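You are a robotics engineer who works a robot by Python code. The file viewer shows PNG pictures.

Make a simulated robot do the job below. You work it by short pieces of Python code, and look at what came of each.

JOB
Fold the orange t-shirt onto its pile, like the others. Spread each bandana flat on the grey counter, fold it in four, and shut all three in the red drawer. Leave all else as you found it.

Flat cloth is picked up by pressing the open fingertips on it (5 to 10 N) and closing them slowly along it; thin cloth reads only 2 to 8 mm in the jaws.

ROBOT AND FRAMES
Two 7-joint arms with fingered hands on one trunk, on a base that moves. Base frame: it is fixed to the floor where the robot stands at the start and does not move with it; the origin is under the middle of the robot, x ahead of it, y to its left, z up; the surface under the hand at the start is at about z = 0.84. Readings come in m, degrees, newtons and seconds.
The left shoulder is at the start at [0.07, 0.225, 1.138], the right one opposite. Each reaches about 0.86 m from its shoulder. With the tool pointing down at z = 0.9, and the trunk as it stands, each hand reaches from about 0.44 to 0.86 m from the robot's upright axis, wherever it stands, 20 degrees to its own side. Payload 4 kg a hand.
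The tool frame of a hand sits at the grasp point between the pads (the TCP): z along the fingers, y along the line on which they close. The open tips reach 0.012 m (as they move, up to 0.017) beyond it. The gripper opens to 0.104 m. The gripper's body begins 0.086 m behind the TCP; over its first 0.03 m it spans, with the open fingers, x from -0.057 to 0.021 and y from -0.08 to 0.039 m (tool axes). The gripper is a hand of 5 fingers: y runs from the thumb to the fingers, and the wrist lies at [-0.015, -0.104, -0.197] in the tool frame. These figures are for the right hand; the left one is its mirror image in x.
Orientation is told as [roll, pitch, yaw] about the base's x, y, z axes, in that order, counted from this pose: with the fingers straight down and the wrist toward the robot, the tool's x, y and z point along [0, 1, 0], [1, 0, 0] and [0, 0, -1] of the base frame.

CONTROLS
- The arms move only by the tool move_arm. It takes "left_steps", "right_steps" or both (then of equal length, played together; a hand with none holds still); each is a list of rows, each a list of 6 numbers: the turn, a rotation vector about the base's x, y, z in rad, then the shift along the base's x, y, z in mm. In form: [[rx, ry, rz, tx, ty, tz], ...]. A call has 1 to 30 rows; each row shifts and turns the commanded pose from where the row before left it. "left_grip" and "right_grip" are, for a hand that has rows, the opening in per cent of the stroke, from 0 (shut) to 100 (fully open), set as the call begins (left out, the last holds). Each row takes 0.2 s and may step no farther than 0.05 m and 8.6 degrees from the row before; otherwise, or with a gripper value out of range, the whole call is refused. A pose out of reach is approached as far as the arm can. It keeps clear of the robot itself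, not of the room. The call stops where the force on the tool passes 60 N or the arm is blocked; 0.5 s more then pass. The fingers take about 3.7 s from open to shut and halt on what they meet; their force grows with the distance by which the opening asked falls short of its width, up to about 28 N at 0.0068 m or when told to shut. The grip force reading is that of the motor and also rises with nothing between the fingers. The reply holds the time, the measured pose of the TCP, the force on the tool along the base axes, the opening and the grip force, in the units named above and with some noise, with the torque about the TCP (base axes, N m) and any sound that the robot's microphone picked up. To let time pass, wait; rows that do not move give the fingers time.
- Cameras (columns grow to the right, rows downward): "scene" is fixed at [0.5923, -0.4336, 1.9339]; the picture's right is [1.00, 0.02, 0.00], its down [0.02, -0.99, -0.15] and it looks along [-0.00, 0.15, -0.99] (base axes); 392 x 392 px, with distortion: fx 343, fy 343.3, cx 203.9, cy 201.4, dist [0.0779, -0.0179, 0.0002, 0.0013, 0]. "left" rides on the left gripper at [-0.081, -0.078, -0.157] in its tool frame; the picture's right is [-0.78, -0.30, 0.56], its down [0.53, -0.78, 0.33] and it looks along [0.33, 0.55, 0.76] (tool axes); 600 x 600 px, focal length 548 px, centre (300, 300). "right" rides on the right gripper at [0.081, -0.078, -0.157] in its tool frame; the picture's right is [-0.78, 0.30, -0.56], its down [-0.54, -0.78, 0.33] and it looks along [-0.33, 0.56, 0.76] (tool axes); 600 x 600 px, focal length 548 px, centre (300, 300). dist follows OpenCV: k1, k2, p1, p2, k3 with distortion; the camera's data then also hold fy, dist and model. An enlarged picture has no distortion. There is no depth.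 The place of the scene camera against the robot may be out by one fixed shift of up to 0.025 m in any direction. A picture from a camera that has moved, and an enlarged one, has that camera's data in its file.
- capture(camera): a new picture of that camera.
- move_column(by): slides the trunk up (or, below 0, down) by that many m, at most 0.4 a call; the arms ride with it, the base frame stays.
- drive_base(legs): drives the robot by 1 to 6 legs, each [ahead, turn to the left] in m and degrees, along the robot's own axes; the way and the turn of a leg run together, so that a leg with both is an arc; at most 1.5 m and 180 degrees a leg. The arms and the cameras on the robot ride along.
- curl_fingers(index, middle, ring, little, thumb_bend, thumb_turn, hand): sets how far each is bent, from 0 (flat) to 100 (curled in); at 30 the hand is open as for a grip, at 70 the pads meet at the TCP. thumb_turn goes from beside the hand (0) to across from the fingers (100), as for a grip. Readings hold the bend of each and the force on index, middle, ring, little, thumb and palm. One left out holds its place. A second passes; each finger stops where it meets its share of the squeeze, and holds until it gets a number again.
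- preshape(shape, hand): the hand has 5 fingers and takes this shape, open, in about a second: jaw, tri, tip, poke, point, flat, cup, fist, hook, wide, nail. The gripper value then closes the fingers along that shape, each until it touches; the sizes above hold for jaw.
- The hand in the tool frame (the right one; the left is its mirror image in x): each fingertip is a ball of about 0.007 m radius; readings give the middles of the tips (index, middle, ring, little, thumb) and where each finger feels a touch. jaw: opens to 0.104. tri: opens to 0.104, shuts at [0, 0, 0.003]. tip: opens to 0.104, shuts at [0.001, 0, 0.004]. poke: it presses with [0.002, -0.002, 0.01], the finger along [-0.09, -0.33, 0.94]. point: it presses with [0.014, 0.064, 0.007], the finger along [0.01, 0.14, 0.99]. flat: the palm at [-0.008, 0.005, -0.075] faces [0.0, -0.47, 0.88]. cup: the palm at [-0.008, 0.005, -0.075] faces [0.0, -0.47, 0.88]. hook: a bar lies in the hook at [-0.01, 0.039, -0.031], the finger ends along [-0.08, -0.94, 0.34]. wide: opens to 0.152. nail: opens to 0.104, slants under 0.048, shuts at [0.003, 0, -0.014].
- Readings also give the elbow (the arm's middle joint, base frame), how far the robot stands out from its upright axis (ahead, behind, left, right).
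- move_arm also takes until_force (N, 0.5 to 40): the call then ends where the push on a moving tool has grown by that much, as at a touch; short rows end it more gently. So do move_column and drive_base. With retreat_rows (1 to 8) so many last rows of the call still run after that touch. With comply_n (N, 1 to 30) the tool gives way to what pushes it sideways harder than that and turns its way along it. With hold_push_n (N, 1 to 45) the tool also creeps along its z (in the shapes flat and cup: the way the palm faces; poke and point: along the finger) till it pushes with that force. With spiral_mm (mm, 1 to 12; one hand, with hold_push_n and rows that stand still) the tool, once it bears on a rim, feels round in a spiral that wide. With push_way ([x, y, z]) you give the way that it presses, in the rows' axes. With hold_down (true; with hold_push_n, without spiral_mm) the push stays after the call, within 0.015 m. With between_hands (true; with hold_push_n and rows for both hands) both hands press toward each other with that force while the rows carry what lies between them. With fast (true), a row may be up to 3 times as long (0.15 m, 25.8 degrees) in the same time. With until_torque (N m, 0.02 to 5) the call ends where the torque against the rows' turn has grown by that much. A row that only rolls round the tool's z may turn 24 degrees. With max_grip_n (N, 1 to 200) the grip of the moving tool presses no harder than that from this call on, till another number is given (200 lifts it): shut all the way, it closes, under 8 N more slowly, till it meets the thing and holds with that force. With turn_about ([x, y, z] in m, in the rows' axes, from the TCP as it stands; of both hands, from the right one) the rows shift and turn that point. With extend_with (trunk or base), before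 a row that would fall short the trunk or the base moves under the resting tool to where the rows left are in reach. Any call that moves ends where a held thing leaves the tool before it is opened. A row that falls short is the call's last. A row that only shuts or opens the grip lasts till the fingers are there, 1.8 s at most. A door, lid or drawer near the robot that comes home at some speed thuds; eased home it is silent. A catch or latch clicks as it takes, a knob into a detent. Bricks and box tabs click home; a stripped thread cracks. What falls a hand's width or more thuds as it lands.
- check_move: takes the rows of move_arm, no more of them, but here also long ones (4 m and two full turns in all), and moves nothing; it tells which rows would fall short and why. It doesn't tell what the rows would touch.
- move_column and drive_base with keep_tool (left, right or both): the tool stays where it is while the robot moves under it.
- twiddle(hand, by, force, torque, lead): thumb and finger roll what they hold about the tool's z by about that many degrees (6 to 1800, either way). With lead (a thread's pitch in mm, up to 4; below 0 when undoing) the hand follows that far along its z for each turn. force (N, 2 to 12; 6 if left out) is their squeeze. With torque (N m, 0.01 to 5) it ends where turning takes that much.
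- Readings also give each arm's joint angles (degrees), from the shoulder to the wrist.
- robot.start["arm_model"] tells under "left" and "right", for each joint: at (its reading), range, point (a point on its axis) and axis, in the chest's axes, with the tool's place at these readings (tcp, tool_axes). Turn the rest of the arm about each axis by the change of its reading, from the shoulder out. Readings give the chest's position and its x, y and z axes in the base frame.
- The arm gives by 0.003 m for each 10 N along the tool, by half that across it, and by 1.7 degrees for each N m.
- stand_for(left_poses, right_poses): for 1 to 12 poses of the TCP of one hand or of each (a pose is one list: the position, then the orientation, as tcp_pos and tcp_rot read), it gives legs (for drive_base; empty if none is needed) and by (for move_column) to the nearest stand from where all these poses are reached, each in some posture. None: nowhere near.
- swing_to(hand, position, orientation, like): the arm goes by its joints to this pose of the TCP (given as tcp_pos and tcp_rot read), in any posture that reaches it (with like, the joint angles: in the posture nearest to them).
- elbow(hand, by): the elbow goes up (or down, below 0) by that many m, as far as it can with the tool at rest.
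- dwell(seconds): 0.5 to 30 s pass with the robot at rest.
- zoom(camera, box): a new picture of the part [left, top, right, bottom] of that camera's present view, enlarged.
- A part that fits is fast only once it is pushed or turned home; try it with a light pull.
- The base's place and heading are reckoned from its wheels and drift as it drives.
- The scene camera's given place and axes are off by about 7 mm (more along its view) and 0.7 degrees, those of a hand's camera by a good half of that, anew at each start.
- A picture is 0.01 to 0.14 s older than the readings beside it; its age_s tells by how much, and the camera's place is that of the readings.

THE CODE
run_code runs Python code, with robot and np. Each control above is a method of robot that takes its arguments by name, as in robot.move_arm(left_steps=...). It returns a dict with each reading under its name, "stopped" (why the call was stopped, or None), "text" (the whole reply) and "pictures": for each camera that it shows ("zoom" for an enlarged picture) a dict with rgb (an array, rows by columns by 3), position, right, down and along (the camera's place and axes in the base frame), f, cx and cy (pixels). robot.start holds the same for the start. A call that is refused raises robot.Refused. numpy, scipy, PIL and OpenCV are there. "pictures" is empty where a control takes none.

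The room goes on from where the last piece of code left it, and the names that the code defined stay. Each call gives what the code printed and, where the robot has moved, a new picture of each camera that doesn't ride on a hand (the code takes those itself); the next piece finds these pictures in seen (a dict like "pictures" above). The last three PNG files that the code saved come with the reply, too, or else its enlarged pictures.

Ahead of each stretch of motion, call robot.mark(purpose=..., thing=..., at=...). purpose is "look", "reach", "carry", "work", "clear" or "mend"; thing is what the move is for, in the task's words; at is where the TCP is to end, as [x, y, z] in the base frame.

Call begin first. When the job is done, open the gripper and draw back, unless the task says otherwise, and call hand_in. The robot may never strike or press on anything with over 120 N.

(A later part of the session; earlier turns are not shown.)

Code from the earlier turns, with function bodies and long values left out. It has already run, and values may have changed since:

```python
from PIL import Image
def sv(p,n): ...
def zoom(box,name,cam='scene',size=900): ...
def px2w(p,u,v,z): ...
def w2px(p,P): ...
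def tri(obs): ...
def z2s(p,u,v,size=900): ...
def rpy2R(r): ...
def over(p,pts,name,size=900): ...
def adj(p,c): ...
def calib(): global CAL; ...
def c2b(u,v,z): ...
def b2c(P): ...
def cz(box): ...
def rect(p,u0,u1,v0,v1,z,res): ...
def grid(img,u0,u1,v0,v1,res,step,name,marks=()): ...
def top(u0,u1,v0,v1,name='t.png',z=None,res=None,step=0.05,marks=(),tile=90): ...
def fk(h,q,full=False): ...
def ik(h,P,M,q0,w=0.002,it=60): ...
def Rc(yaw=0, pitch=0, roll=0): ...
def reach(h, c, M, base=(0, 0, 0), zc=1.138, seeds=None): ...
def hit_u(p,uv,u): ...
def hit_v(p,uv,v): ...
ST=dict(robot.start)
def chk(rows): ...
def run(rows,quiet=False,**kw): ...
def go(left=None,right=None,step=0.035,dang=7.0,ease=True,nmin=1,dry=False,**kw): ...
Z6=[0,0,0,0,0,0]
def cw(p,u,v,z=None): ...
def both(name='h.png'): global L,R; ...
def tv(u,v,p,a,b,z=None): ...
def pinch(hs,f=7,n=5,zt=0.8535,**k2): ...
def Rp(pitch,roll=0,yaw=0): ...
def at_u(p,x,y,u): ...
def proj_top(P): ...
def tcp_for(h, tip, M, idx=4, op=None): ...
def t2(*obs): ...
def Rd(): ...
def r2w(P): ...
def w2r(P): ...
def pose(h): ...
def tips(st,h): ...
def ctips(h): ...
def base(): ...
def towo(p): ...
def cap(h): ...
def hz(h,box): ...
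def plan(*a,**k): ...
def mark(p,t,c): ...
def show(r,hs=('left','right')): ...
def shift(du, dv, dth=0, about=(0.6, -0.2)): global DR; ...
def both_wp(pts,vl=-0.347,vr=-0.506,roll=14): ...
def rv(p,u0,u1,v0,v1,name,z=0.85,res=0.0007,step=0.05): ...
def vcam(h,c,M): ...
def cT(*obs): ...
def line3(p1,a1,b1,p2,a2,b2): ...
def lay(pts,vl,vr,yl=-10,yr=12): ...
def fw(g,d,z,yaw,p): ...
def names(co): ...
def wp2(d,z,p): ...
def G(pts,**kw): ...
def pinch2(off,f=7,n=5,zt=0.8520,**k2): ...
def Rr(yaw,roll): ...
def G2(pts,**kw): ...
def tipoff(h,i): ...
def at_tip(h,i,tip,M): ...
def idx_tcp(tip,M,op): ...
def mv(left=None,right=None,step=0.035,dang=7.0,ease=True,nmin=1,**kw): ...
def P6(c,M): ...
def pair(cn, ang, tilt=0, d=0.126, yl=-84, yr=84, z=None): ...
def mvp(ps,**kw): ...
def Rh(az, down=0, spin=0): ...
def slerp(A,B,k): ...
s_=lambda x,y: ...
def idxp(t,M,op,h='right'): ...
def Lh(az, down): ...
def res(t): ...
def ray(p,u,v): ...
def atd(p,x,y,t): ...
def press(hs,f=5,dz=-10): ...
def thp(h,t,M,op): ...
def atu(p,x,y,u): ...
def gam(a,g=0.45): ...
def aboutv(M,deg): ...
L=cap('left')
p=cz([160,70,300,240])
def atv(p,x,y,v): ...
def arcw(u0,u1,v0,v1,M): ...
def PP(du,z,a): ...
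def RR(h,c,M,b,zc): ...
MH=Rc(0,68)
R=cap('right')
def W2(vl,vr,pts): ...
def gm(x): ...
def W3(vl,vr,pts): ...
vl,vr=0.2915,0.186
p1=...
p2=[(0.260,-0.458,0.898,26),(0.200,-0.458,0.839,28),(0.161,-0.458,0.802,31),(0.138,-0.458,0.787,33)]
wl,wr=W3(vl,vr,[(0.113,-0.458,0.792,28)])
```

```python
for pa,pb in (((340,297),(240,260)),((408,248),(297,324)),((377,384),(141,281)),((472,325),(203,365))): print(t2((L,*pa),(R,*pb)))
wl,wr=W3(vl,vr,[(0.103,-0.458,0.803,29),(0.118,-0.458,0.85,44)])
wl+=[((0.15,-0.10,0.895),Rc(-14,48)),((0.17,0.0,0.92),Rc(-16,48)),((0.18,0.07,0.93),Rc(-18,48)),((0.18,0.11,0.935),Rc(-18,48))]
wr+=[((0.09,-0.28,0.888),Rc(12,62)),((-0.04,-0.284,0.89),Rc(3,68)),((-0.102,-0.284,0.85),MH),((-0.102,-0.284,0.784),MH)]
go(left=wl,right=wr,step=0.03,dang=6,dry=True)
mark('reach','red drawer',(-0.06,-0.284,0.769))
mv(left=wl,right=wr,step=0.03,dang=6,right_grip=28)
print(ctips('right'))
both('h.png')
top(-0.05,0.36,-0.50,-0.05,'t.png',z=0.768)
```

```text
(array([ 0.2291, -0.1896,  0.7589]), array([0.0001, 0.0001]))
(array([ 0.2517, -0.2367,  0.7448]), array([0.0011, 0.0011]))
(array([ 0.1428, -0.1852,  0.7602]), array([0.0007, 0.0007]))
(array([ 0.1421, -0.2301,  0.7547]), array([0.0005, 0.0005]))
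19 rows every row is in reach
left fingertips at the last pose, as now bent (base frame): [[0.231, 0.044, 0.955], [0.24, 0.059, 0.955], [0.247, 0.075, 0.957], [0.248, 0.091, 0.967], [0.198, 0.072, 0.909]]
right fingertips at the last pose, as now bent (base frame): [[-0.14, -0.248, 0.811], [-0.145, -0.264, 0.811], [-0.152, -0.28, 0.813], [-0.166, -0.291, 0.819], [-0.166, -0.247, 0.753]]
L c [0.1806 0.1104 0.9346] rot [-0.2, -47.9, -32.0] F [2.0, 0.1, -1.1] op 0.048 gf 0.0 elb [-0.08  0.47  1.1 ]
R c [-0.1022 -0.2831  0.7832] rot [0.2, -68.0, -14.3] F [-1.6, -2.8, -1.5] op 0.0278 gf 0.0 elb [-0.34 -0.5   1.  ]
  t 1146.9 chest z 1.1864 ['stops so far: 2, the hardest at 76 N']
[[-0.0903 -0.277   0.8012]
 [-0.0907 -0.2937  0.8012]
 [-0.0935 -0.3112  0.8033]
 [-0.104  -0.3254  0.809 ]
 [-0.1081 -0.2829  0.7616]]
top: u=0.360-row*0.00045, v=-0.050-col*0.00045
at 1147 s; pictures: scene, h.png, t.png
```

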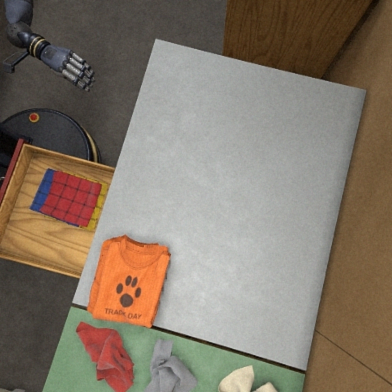

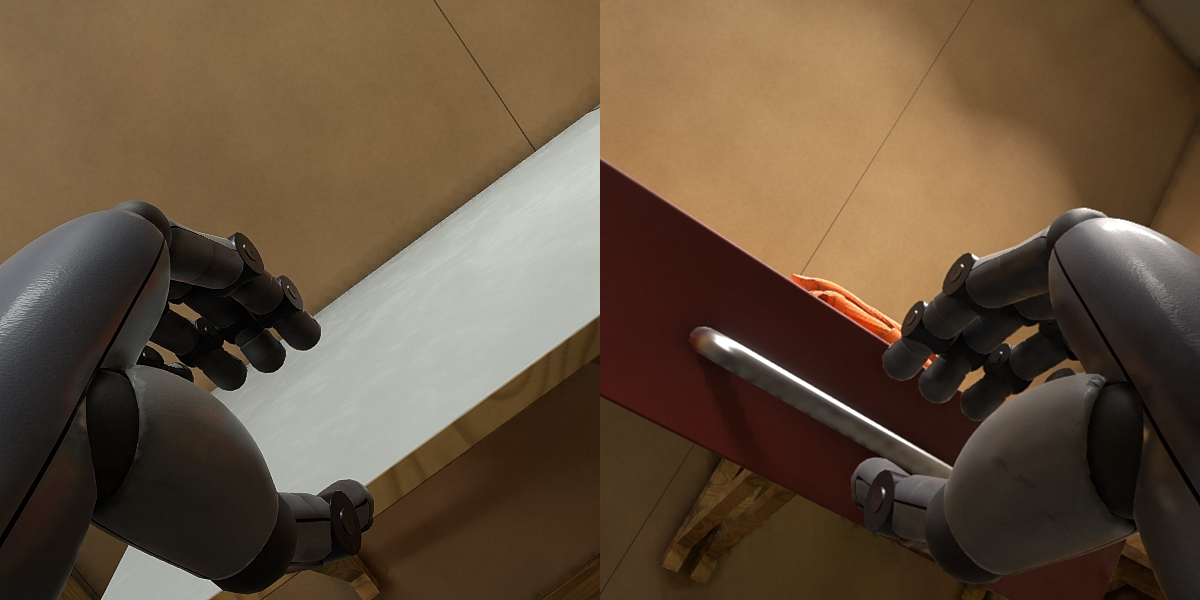

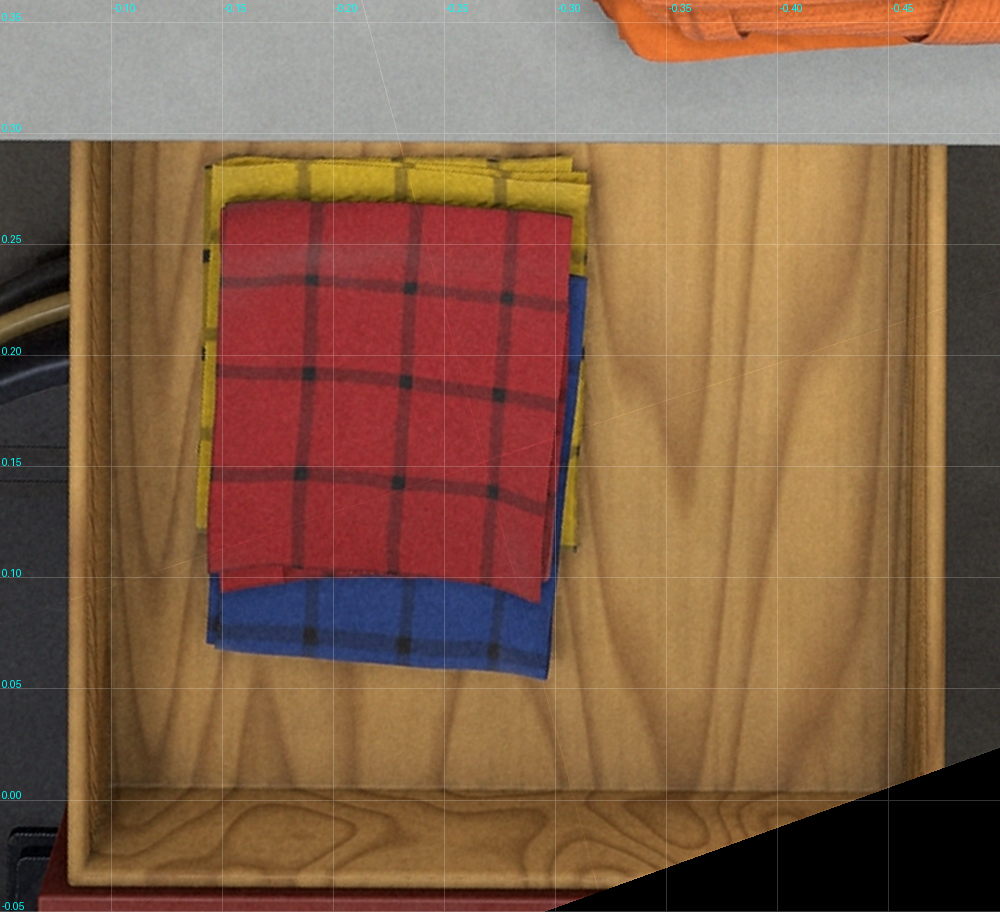

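```python
mv(right=[((-0.082,-0.284,0.777),MH),((-0.061,-0.284,0.7695),MH)],step=0.012)
show(robot.move_arm(right_steps=[Z6]*6,right_grip=0),['right'])
print(ST['right_finger forces'])
pr,Mr=pose('right')
mark('work','red drawer',(0.294,pr[1],pr[2]))
mv(right=[((0.262,-0.283,pr[2]),Mr)],step=0.014,comply_n=10)
print(ST['right_finger forces'])
top(0.15,0.42,-0.52,-0.05,'t.png',z=0.81)
```

```text
R c [-0.0607 -0.2846  0.7696] rot [0.1, -67.9, -14.7] F [-2.6, 0.0, -1.0] op 0.0278 gf 0.1 elb [-0.32 -0.5   0.98]
  t 1148.4 chest z 1.1864 ['stops so far: 2, the hardest at 76 N']
R c [-0.0591 -0.2849  0.7683] rot [-1.8, -67.8, -12.8] F [1.7, -2.1, -0.1] op 0.0 gf 27.9 elb [-0.32 -0.5   0.98]
  t 1150.7 chest z 1.1864 ['right_touch: [[0.0101, 0.006, -0.0108], -, [-0.0294, 0.0041, -0.0071], [-0.0441, 0.0064, -0.0109], [0.0009, -0.0026, -0.005]]', 'stops so far: 2, the hardest at 76 N']
[1.6, 0.1, 3.5, 6.6, 27.5, 0.0]
R c [ 0.2577 -0.2826  0.7665] rot [-0.7, -68.4, -13.4] F [-7.5, -0.7, -2.9] op 0.0 gf 27.6 elb [-0.17 -0.46  0.91]
  t 1156.2 chest z 1.1864 ['right_touch: [-, -, -, [-0.0437, 0.0042, -0.016], [0.0009, -0.0049, -0.0201]]', 'stops so far: 2, the hardest at 76 N']
[0.1, 0.0, 0.0, 1.5, 10.3, 0.0]
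top: u=0.420-row*0.00047, v=-0.050-col*0.00047
at 1156 s; pictures: scene, t.png
```

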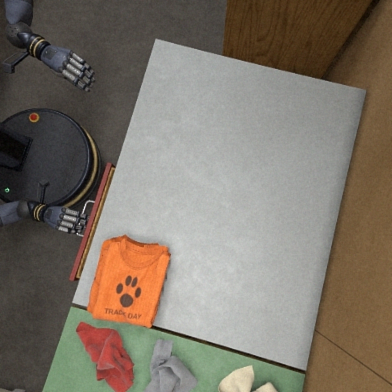

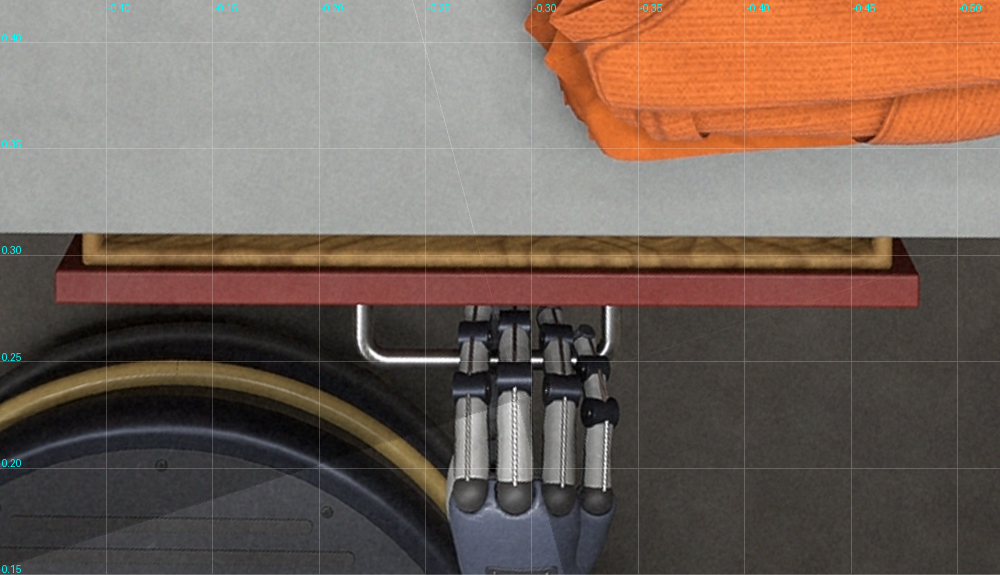

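```python
pr,Mr=pose('right')
mv(right=[((0.318,pr[1],0.767),Mr)],step=0.004,ease=False,until_force=9)
print(ST['right_finger forces'],ST.get('right_touch'))
top(0.20,0.42,-0.52,-0.05,'t.png',z=0.773)
both('h.png')
```

```text
STOPPED: stopped in row 15 (right hand): the force on the tool changed by as much as was asked; the commanded pose now lies on the row's line, as far along as the tool got
R c [ 0.3099 -0.2815  0.7655] rot [-0.2, -68.7, -14.0] F [-0.9, -3.0, -9.7] op 0.0 gf 27.6 elb [-0.13 -0.44  0.9 ]
  t 1159.8 chest z 1.1864 ['right_touch: [-, -, -, -, [0.0009, -0.0064, -0.0255]]', 'heard: thud', 'stops so far: 2, the hardest at 76 N', "stopped in row 15 (right hand): the force on the tool changed by as much as was asked; the commanded pose now lies on the row's line, as far along as the tool got"]
[0.0, 0.0, 0.0, 0.0, 7.4, 0.0] [None, None, None, None, [0.0009, -0.0064, -0.0255]]
top: u=0.420-row*0.00047, v=-0.050-col*0.00047
at 1160 s; pictures: scene, t.png, h.png
```

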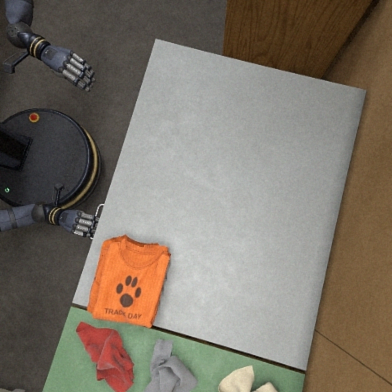

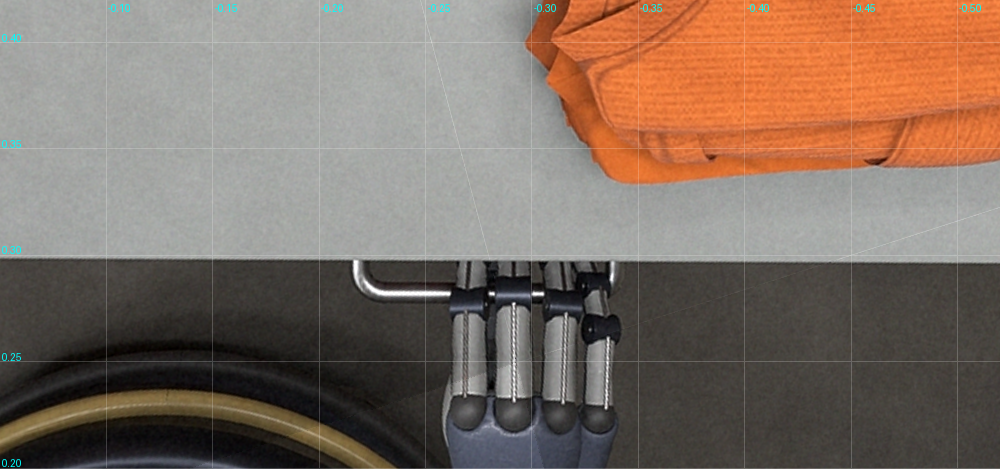

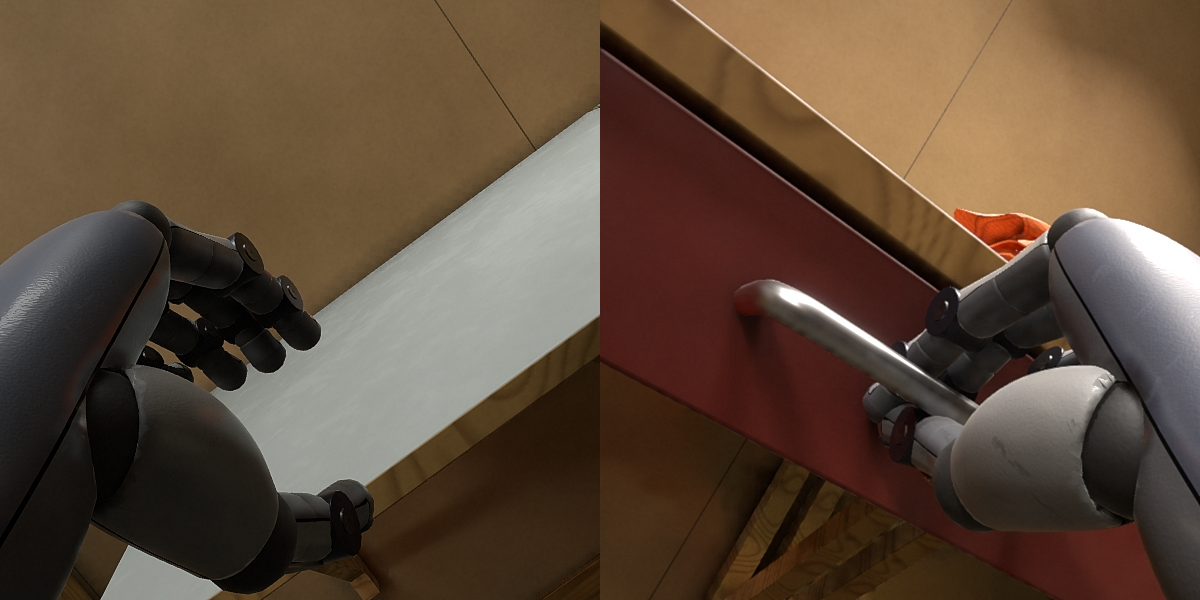

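```python
mark('clear','red drawer',(0.17,-0.29,0.86))
show(robot.move_arm(right_steps=[Z6]*6,right_grip=36),['right'])
print(ST['right_finger forces'])
pr,Mr=pose('right')
mv(right=[((pr[0]-0.022,pr[1],pr[2]+0.008),MH),((pr[0]-0.058,pr[1],pr[2]+0.017),MH)],step=0.014)
pl,Ml=pose('left')
mv(left=[((0.16,0.13,0.93),Ml)],right=[((0.20,-0.287,0.815),Rc(0,64)),((0.17,-0.29,0.86),Rc(0,58))],step=0.015,left_grip=100,right_grip=100)
top(0.20,0.70,-0.62,-0.02,'t.png',z=0.773)
both('h.png')
p=robot.capture(camera='scene')['pictures']['scene']
Image.fromarray(np.hstack([np.array(Image.fromarray(x).resize((784,784),Image.LANCZOS)) for x in (robot.start['pictures']['scene']['rgb'],p['rgb'])])).save('s.png')
```

```text
R c [ 0.3024 -0.2812  0.7653] rot [-0.4, -69.2, -13.8] F [-16.2, 0.1, -1.4] op 0.0372 gf 0.0 elb [-0.14 -0.44  0.9 ]
  t 1163.0 chest z 1.1865 ['right_touch: [[0.0095, 0.026, 0.0114], [-0.0079, 0.0248, 0.0112], -, -, -]', 'stops so far: 2, the hardest at 76 N']
[7.7, 6.2, 0.1, 0.0, 0.0, 0.0]
R c [ 0.2503 -0.2821  0.7836] rot [-0.4, -67.4, -13.6] F [-4.0, -0.9, -1.4] op 0.0382 gf 0.0 elb [-0.18 -0.47  0.92]
  t 1164.7 chest z 1.1864 ['stops so far: 2, the hardest at 76 N']
Traceback (most recent call last):
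  File "code399", line 8, in <module>
    mv(left=[((0.16,0.13,0.93),Ml)],right=[((0.20,-0.287,0.815),Rc(0,64)),((0.17,-0.29,0.86),Rc(0,58))],step=0.015,left_grip=100,right_grip=100)
    ~~^^^^^^^^^^^^^^^^^^^^^^^^^^^^^^^^^^^^^^^^^^^^^^^^^^^^^^^^^^^^^^^^^^^^^^^^^^^^^^^^^^^^^^^^^^^^^^^^^^^^^^^^^^^^^^^^^^^^^^^^^^^^^^^^^^^^^^^^^^
  File "code177", line 5, in mv
    rows=plan(w,step,dang,ease,nmin); t=chk(rows)
  File "code58", line 19, in plan
    out=_plan(*a,**k); M=Rd().T
  File "code9", line 43, in plan
    P=PchipInterpolator(T,np.array(Pn[h]))(ts); Rs=Slerp(T,Rot.from_matrix(np.array(Rn[h])))(ts)
      ~~~~~~~~~~~~~~~~~^^^^^^^^^^^^^^^^^^^
ValueError: The length of `y` along `axis`=0 doesn't match the length of `x`
at 1165 s; pictures: scene
```

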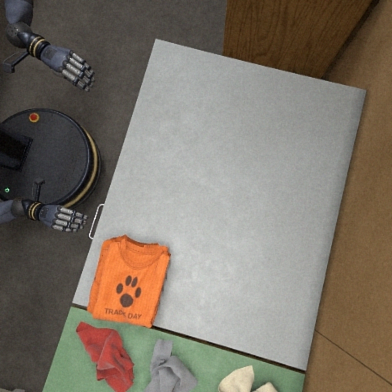

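```python
pl,Ml=pose('left')
mv(left=[((0.17,0.12,0.932),Ml),((0.16,0.13,0.93),Ml)],right=[((0.20,-0.287,0.815),Rc(0,64)),((0.17,-0.29,0.86),Rc(0,58))],step=0.012,left_grip=100,right_grip=100)
top(0.20,0.70,-0.62,-0.02,'t.png',z=0.773)
both('h.png')
p=robot.capture(camera='scene')['pictures']['scene']
Image.fromarray(np.hstack([np.array(Image.fromarray(x).resize((784,784),Image.LANCZOS)) for x in (robot.start['pictures']['scene']['rgb'],p['rgb'])])).save('s.png')
```

```text
L c [0.1598 0.1298 0.9302] rot [-0.1, -47.9, -32.0] F [3.7, 0.5, -1.7] op 0.0965 gf 0.1 elb [-0.11  0.49  1.11]
R c [ 0.1698 -0.2894  0.8596] rot [-0.3, -57.9, -14.3] F [-2.3, -3.6, -1.9] op 0.1015 gf 0.0 elb [-0.24 -0.53  0.98]
  t 1167.5 chest z 1.1864 ['stops so far: 2, the hardest at 76 N']
top: u=0.700-row*0.00060, v=-0.020-col*0.00060
at 1170 s; pictures: scene, t.png, h.png, s.png
```

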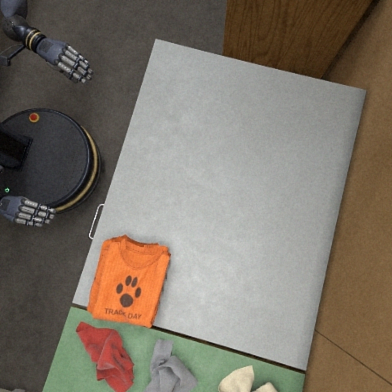

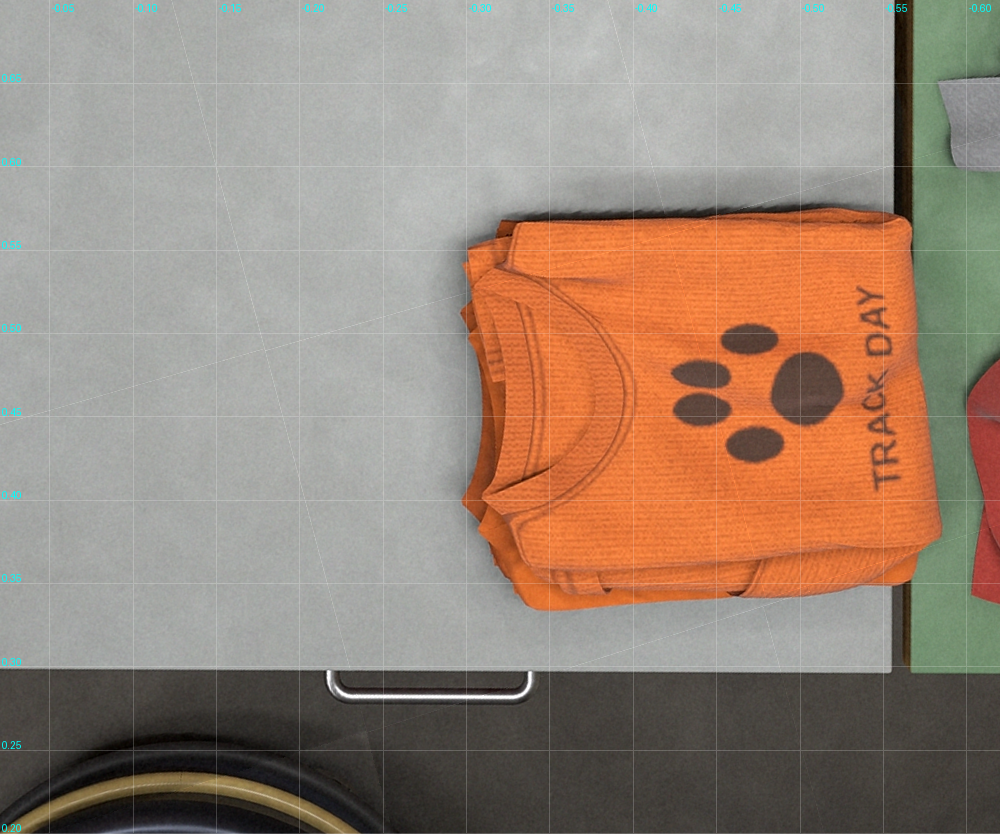

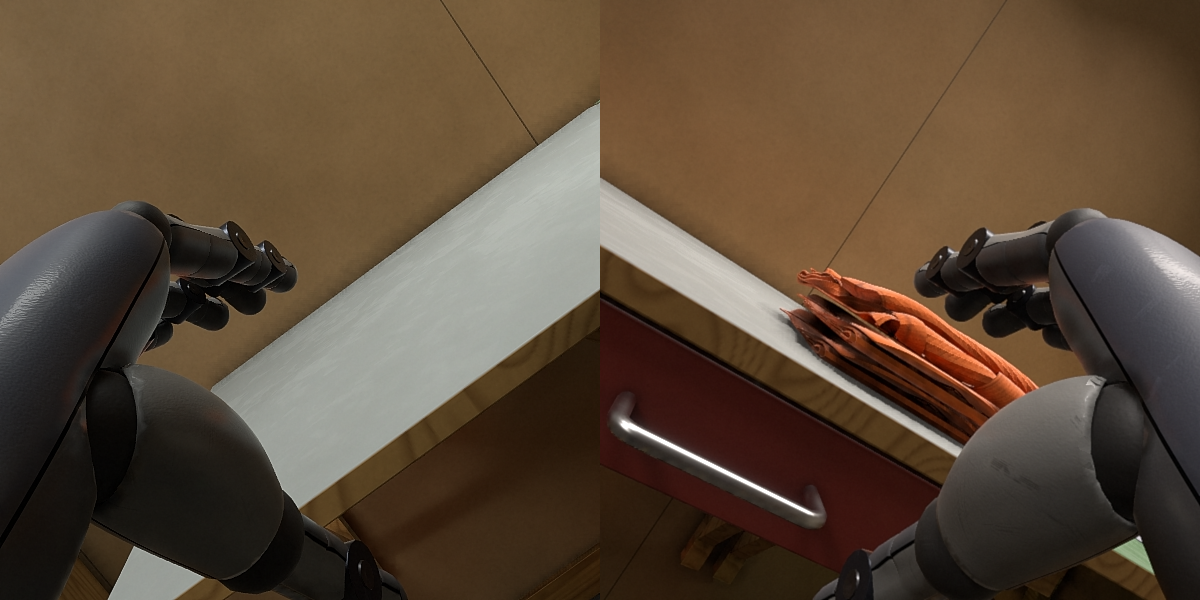

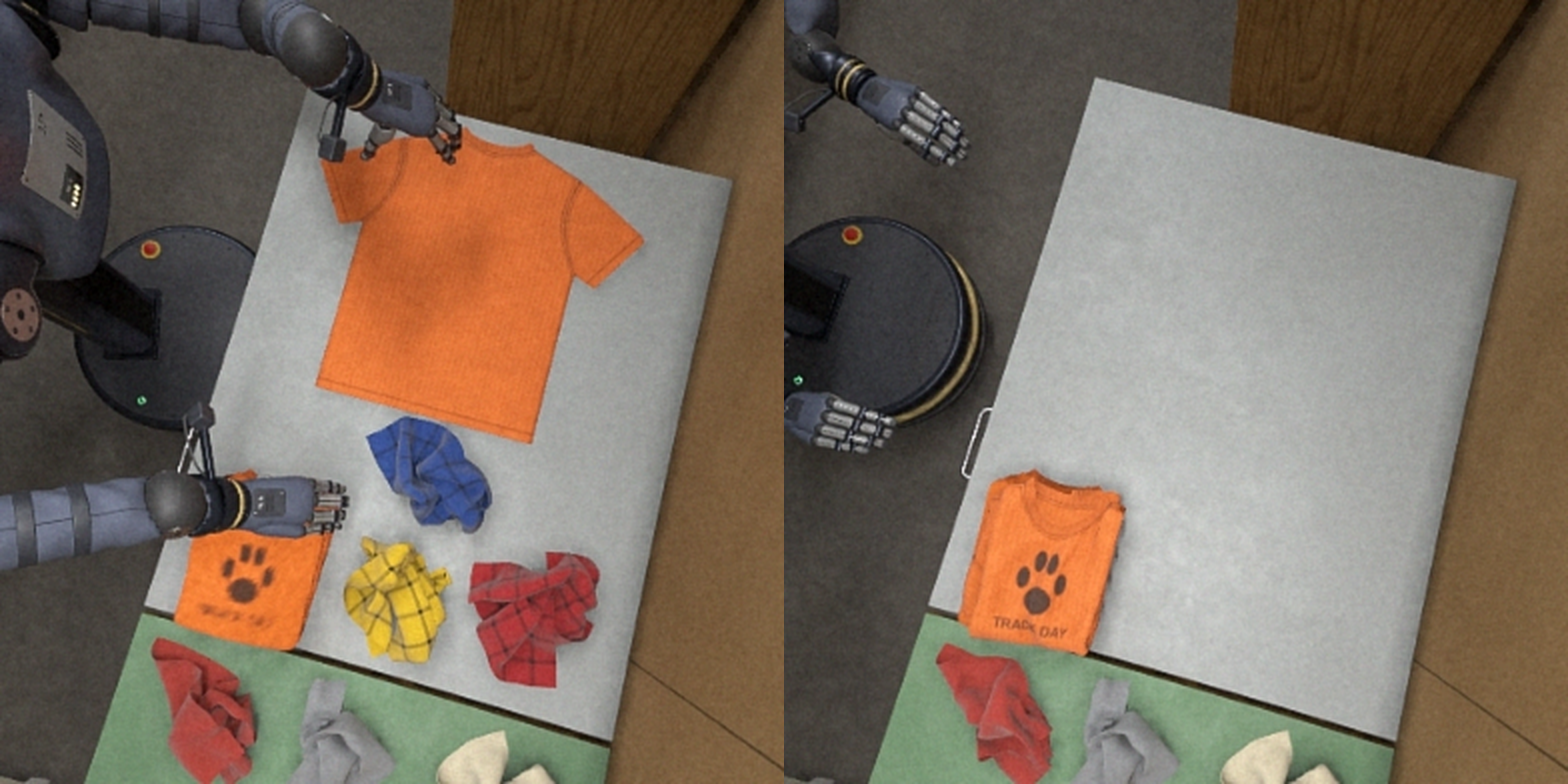

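Request:
hand_in()

```text
Handed in.
```

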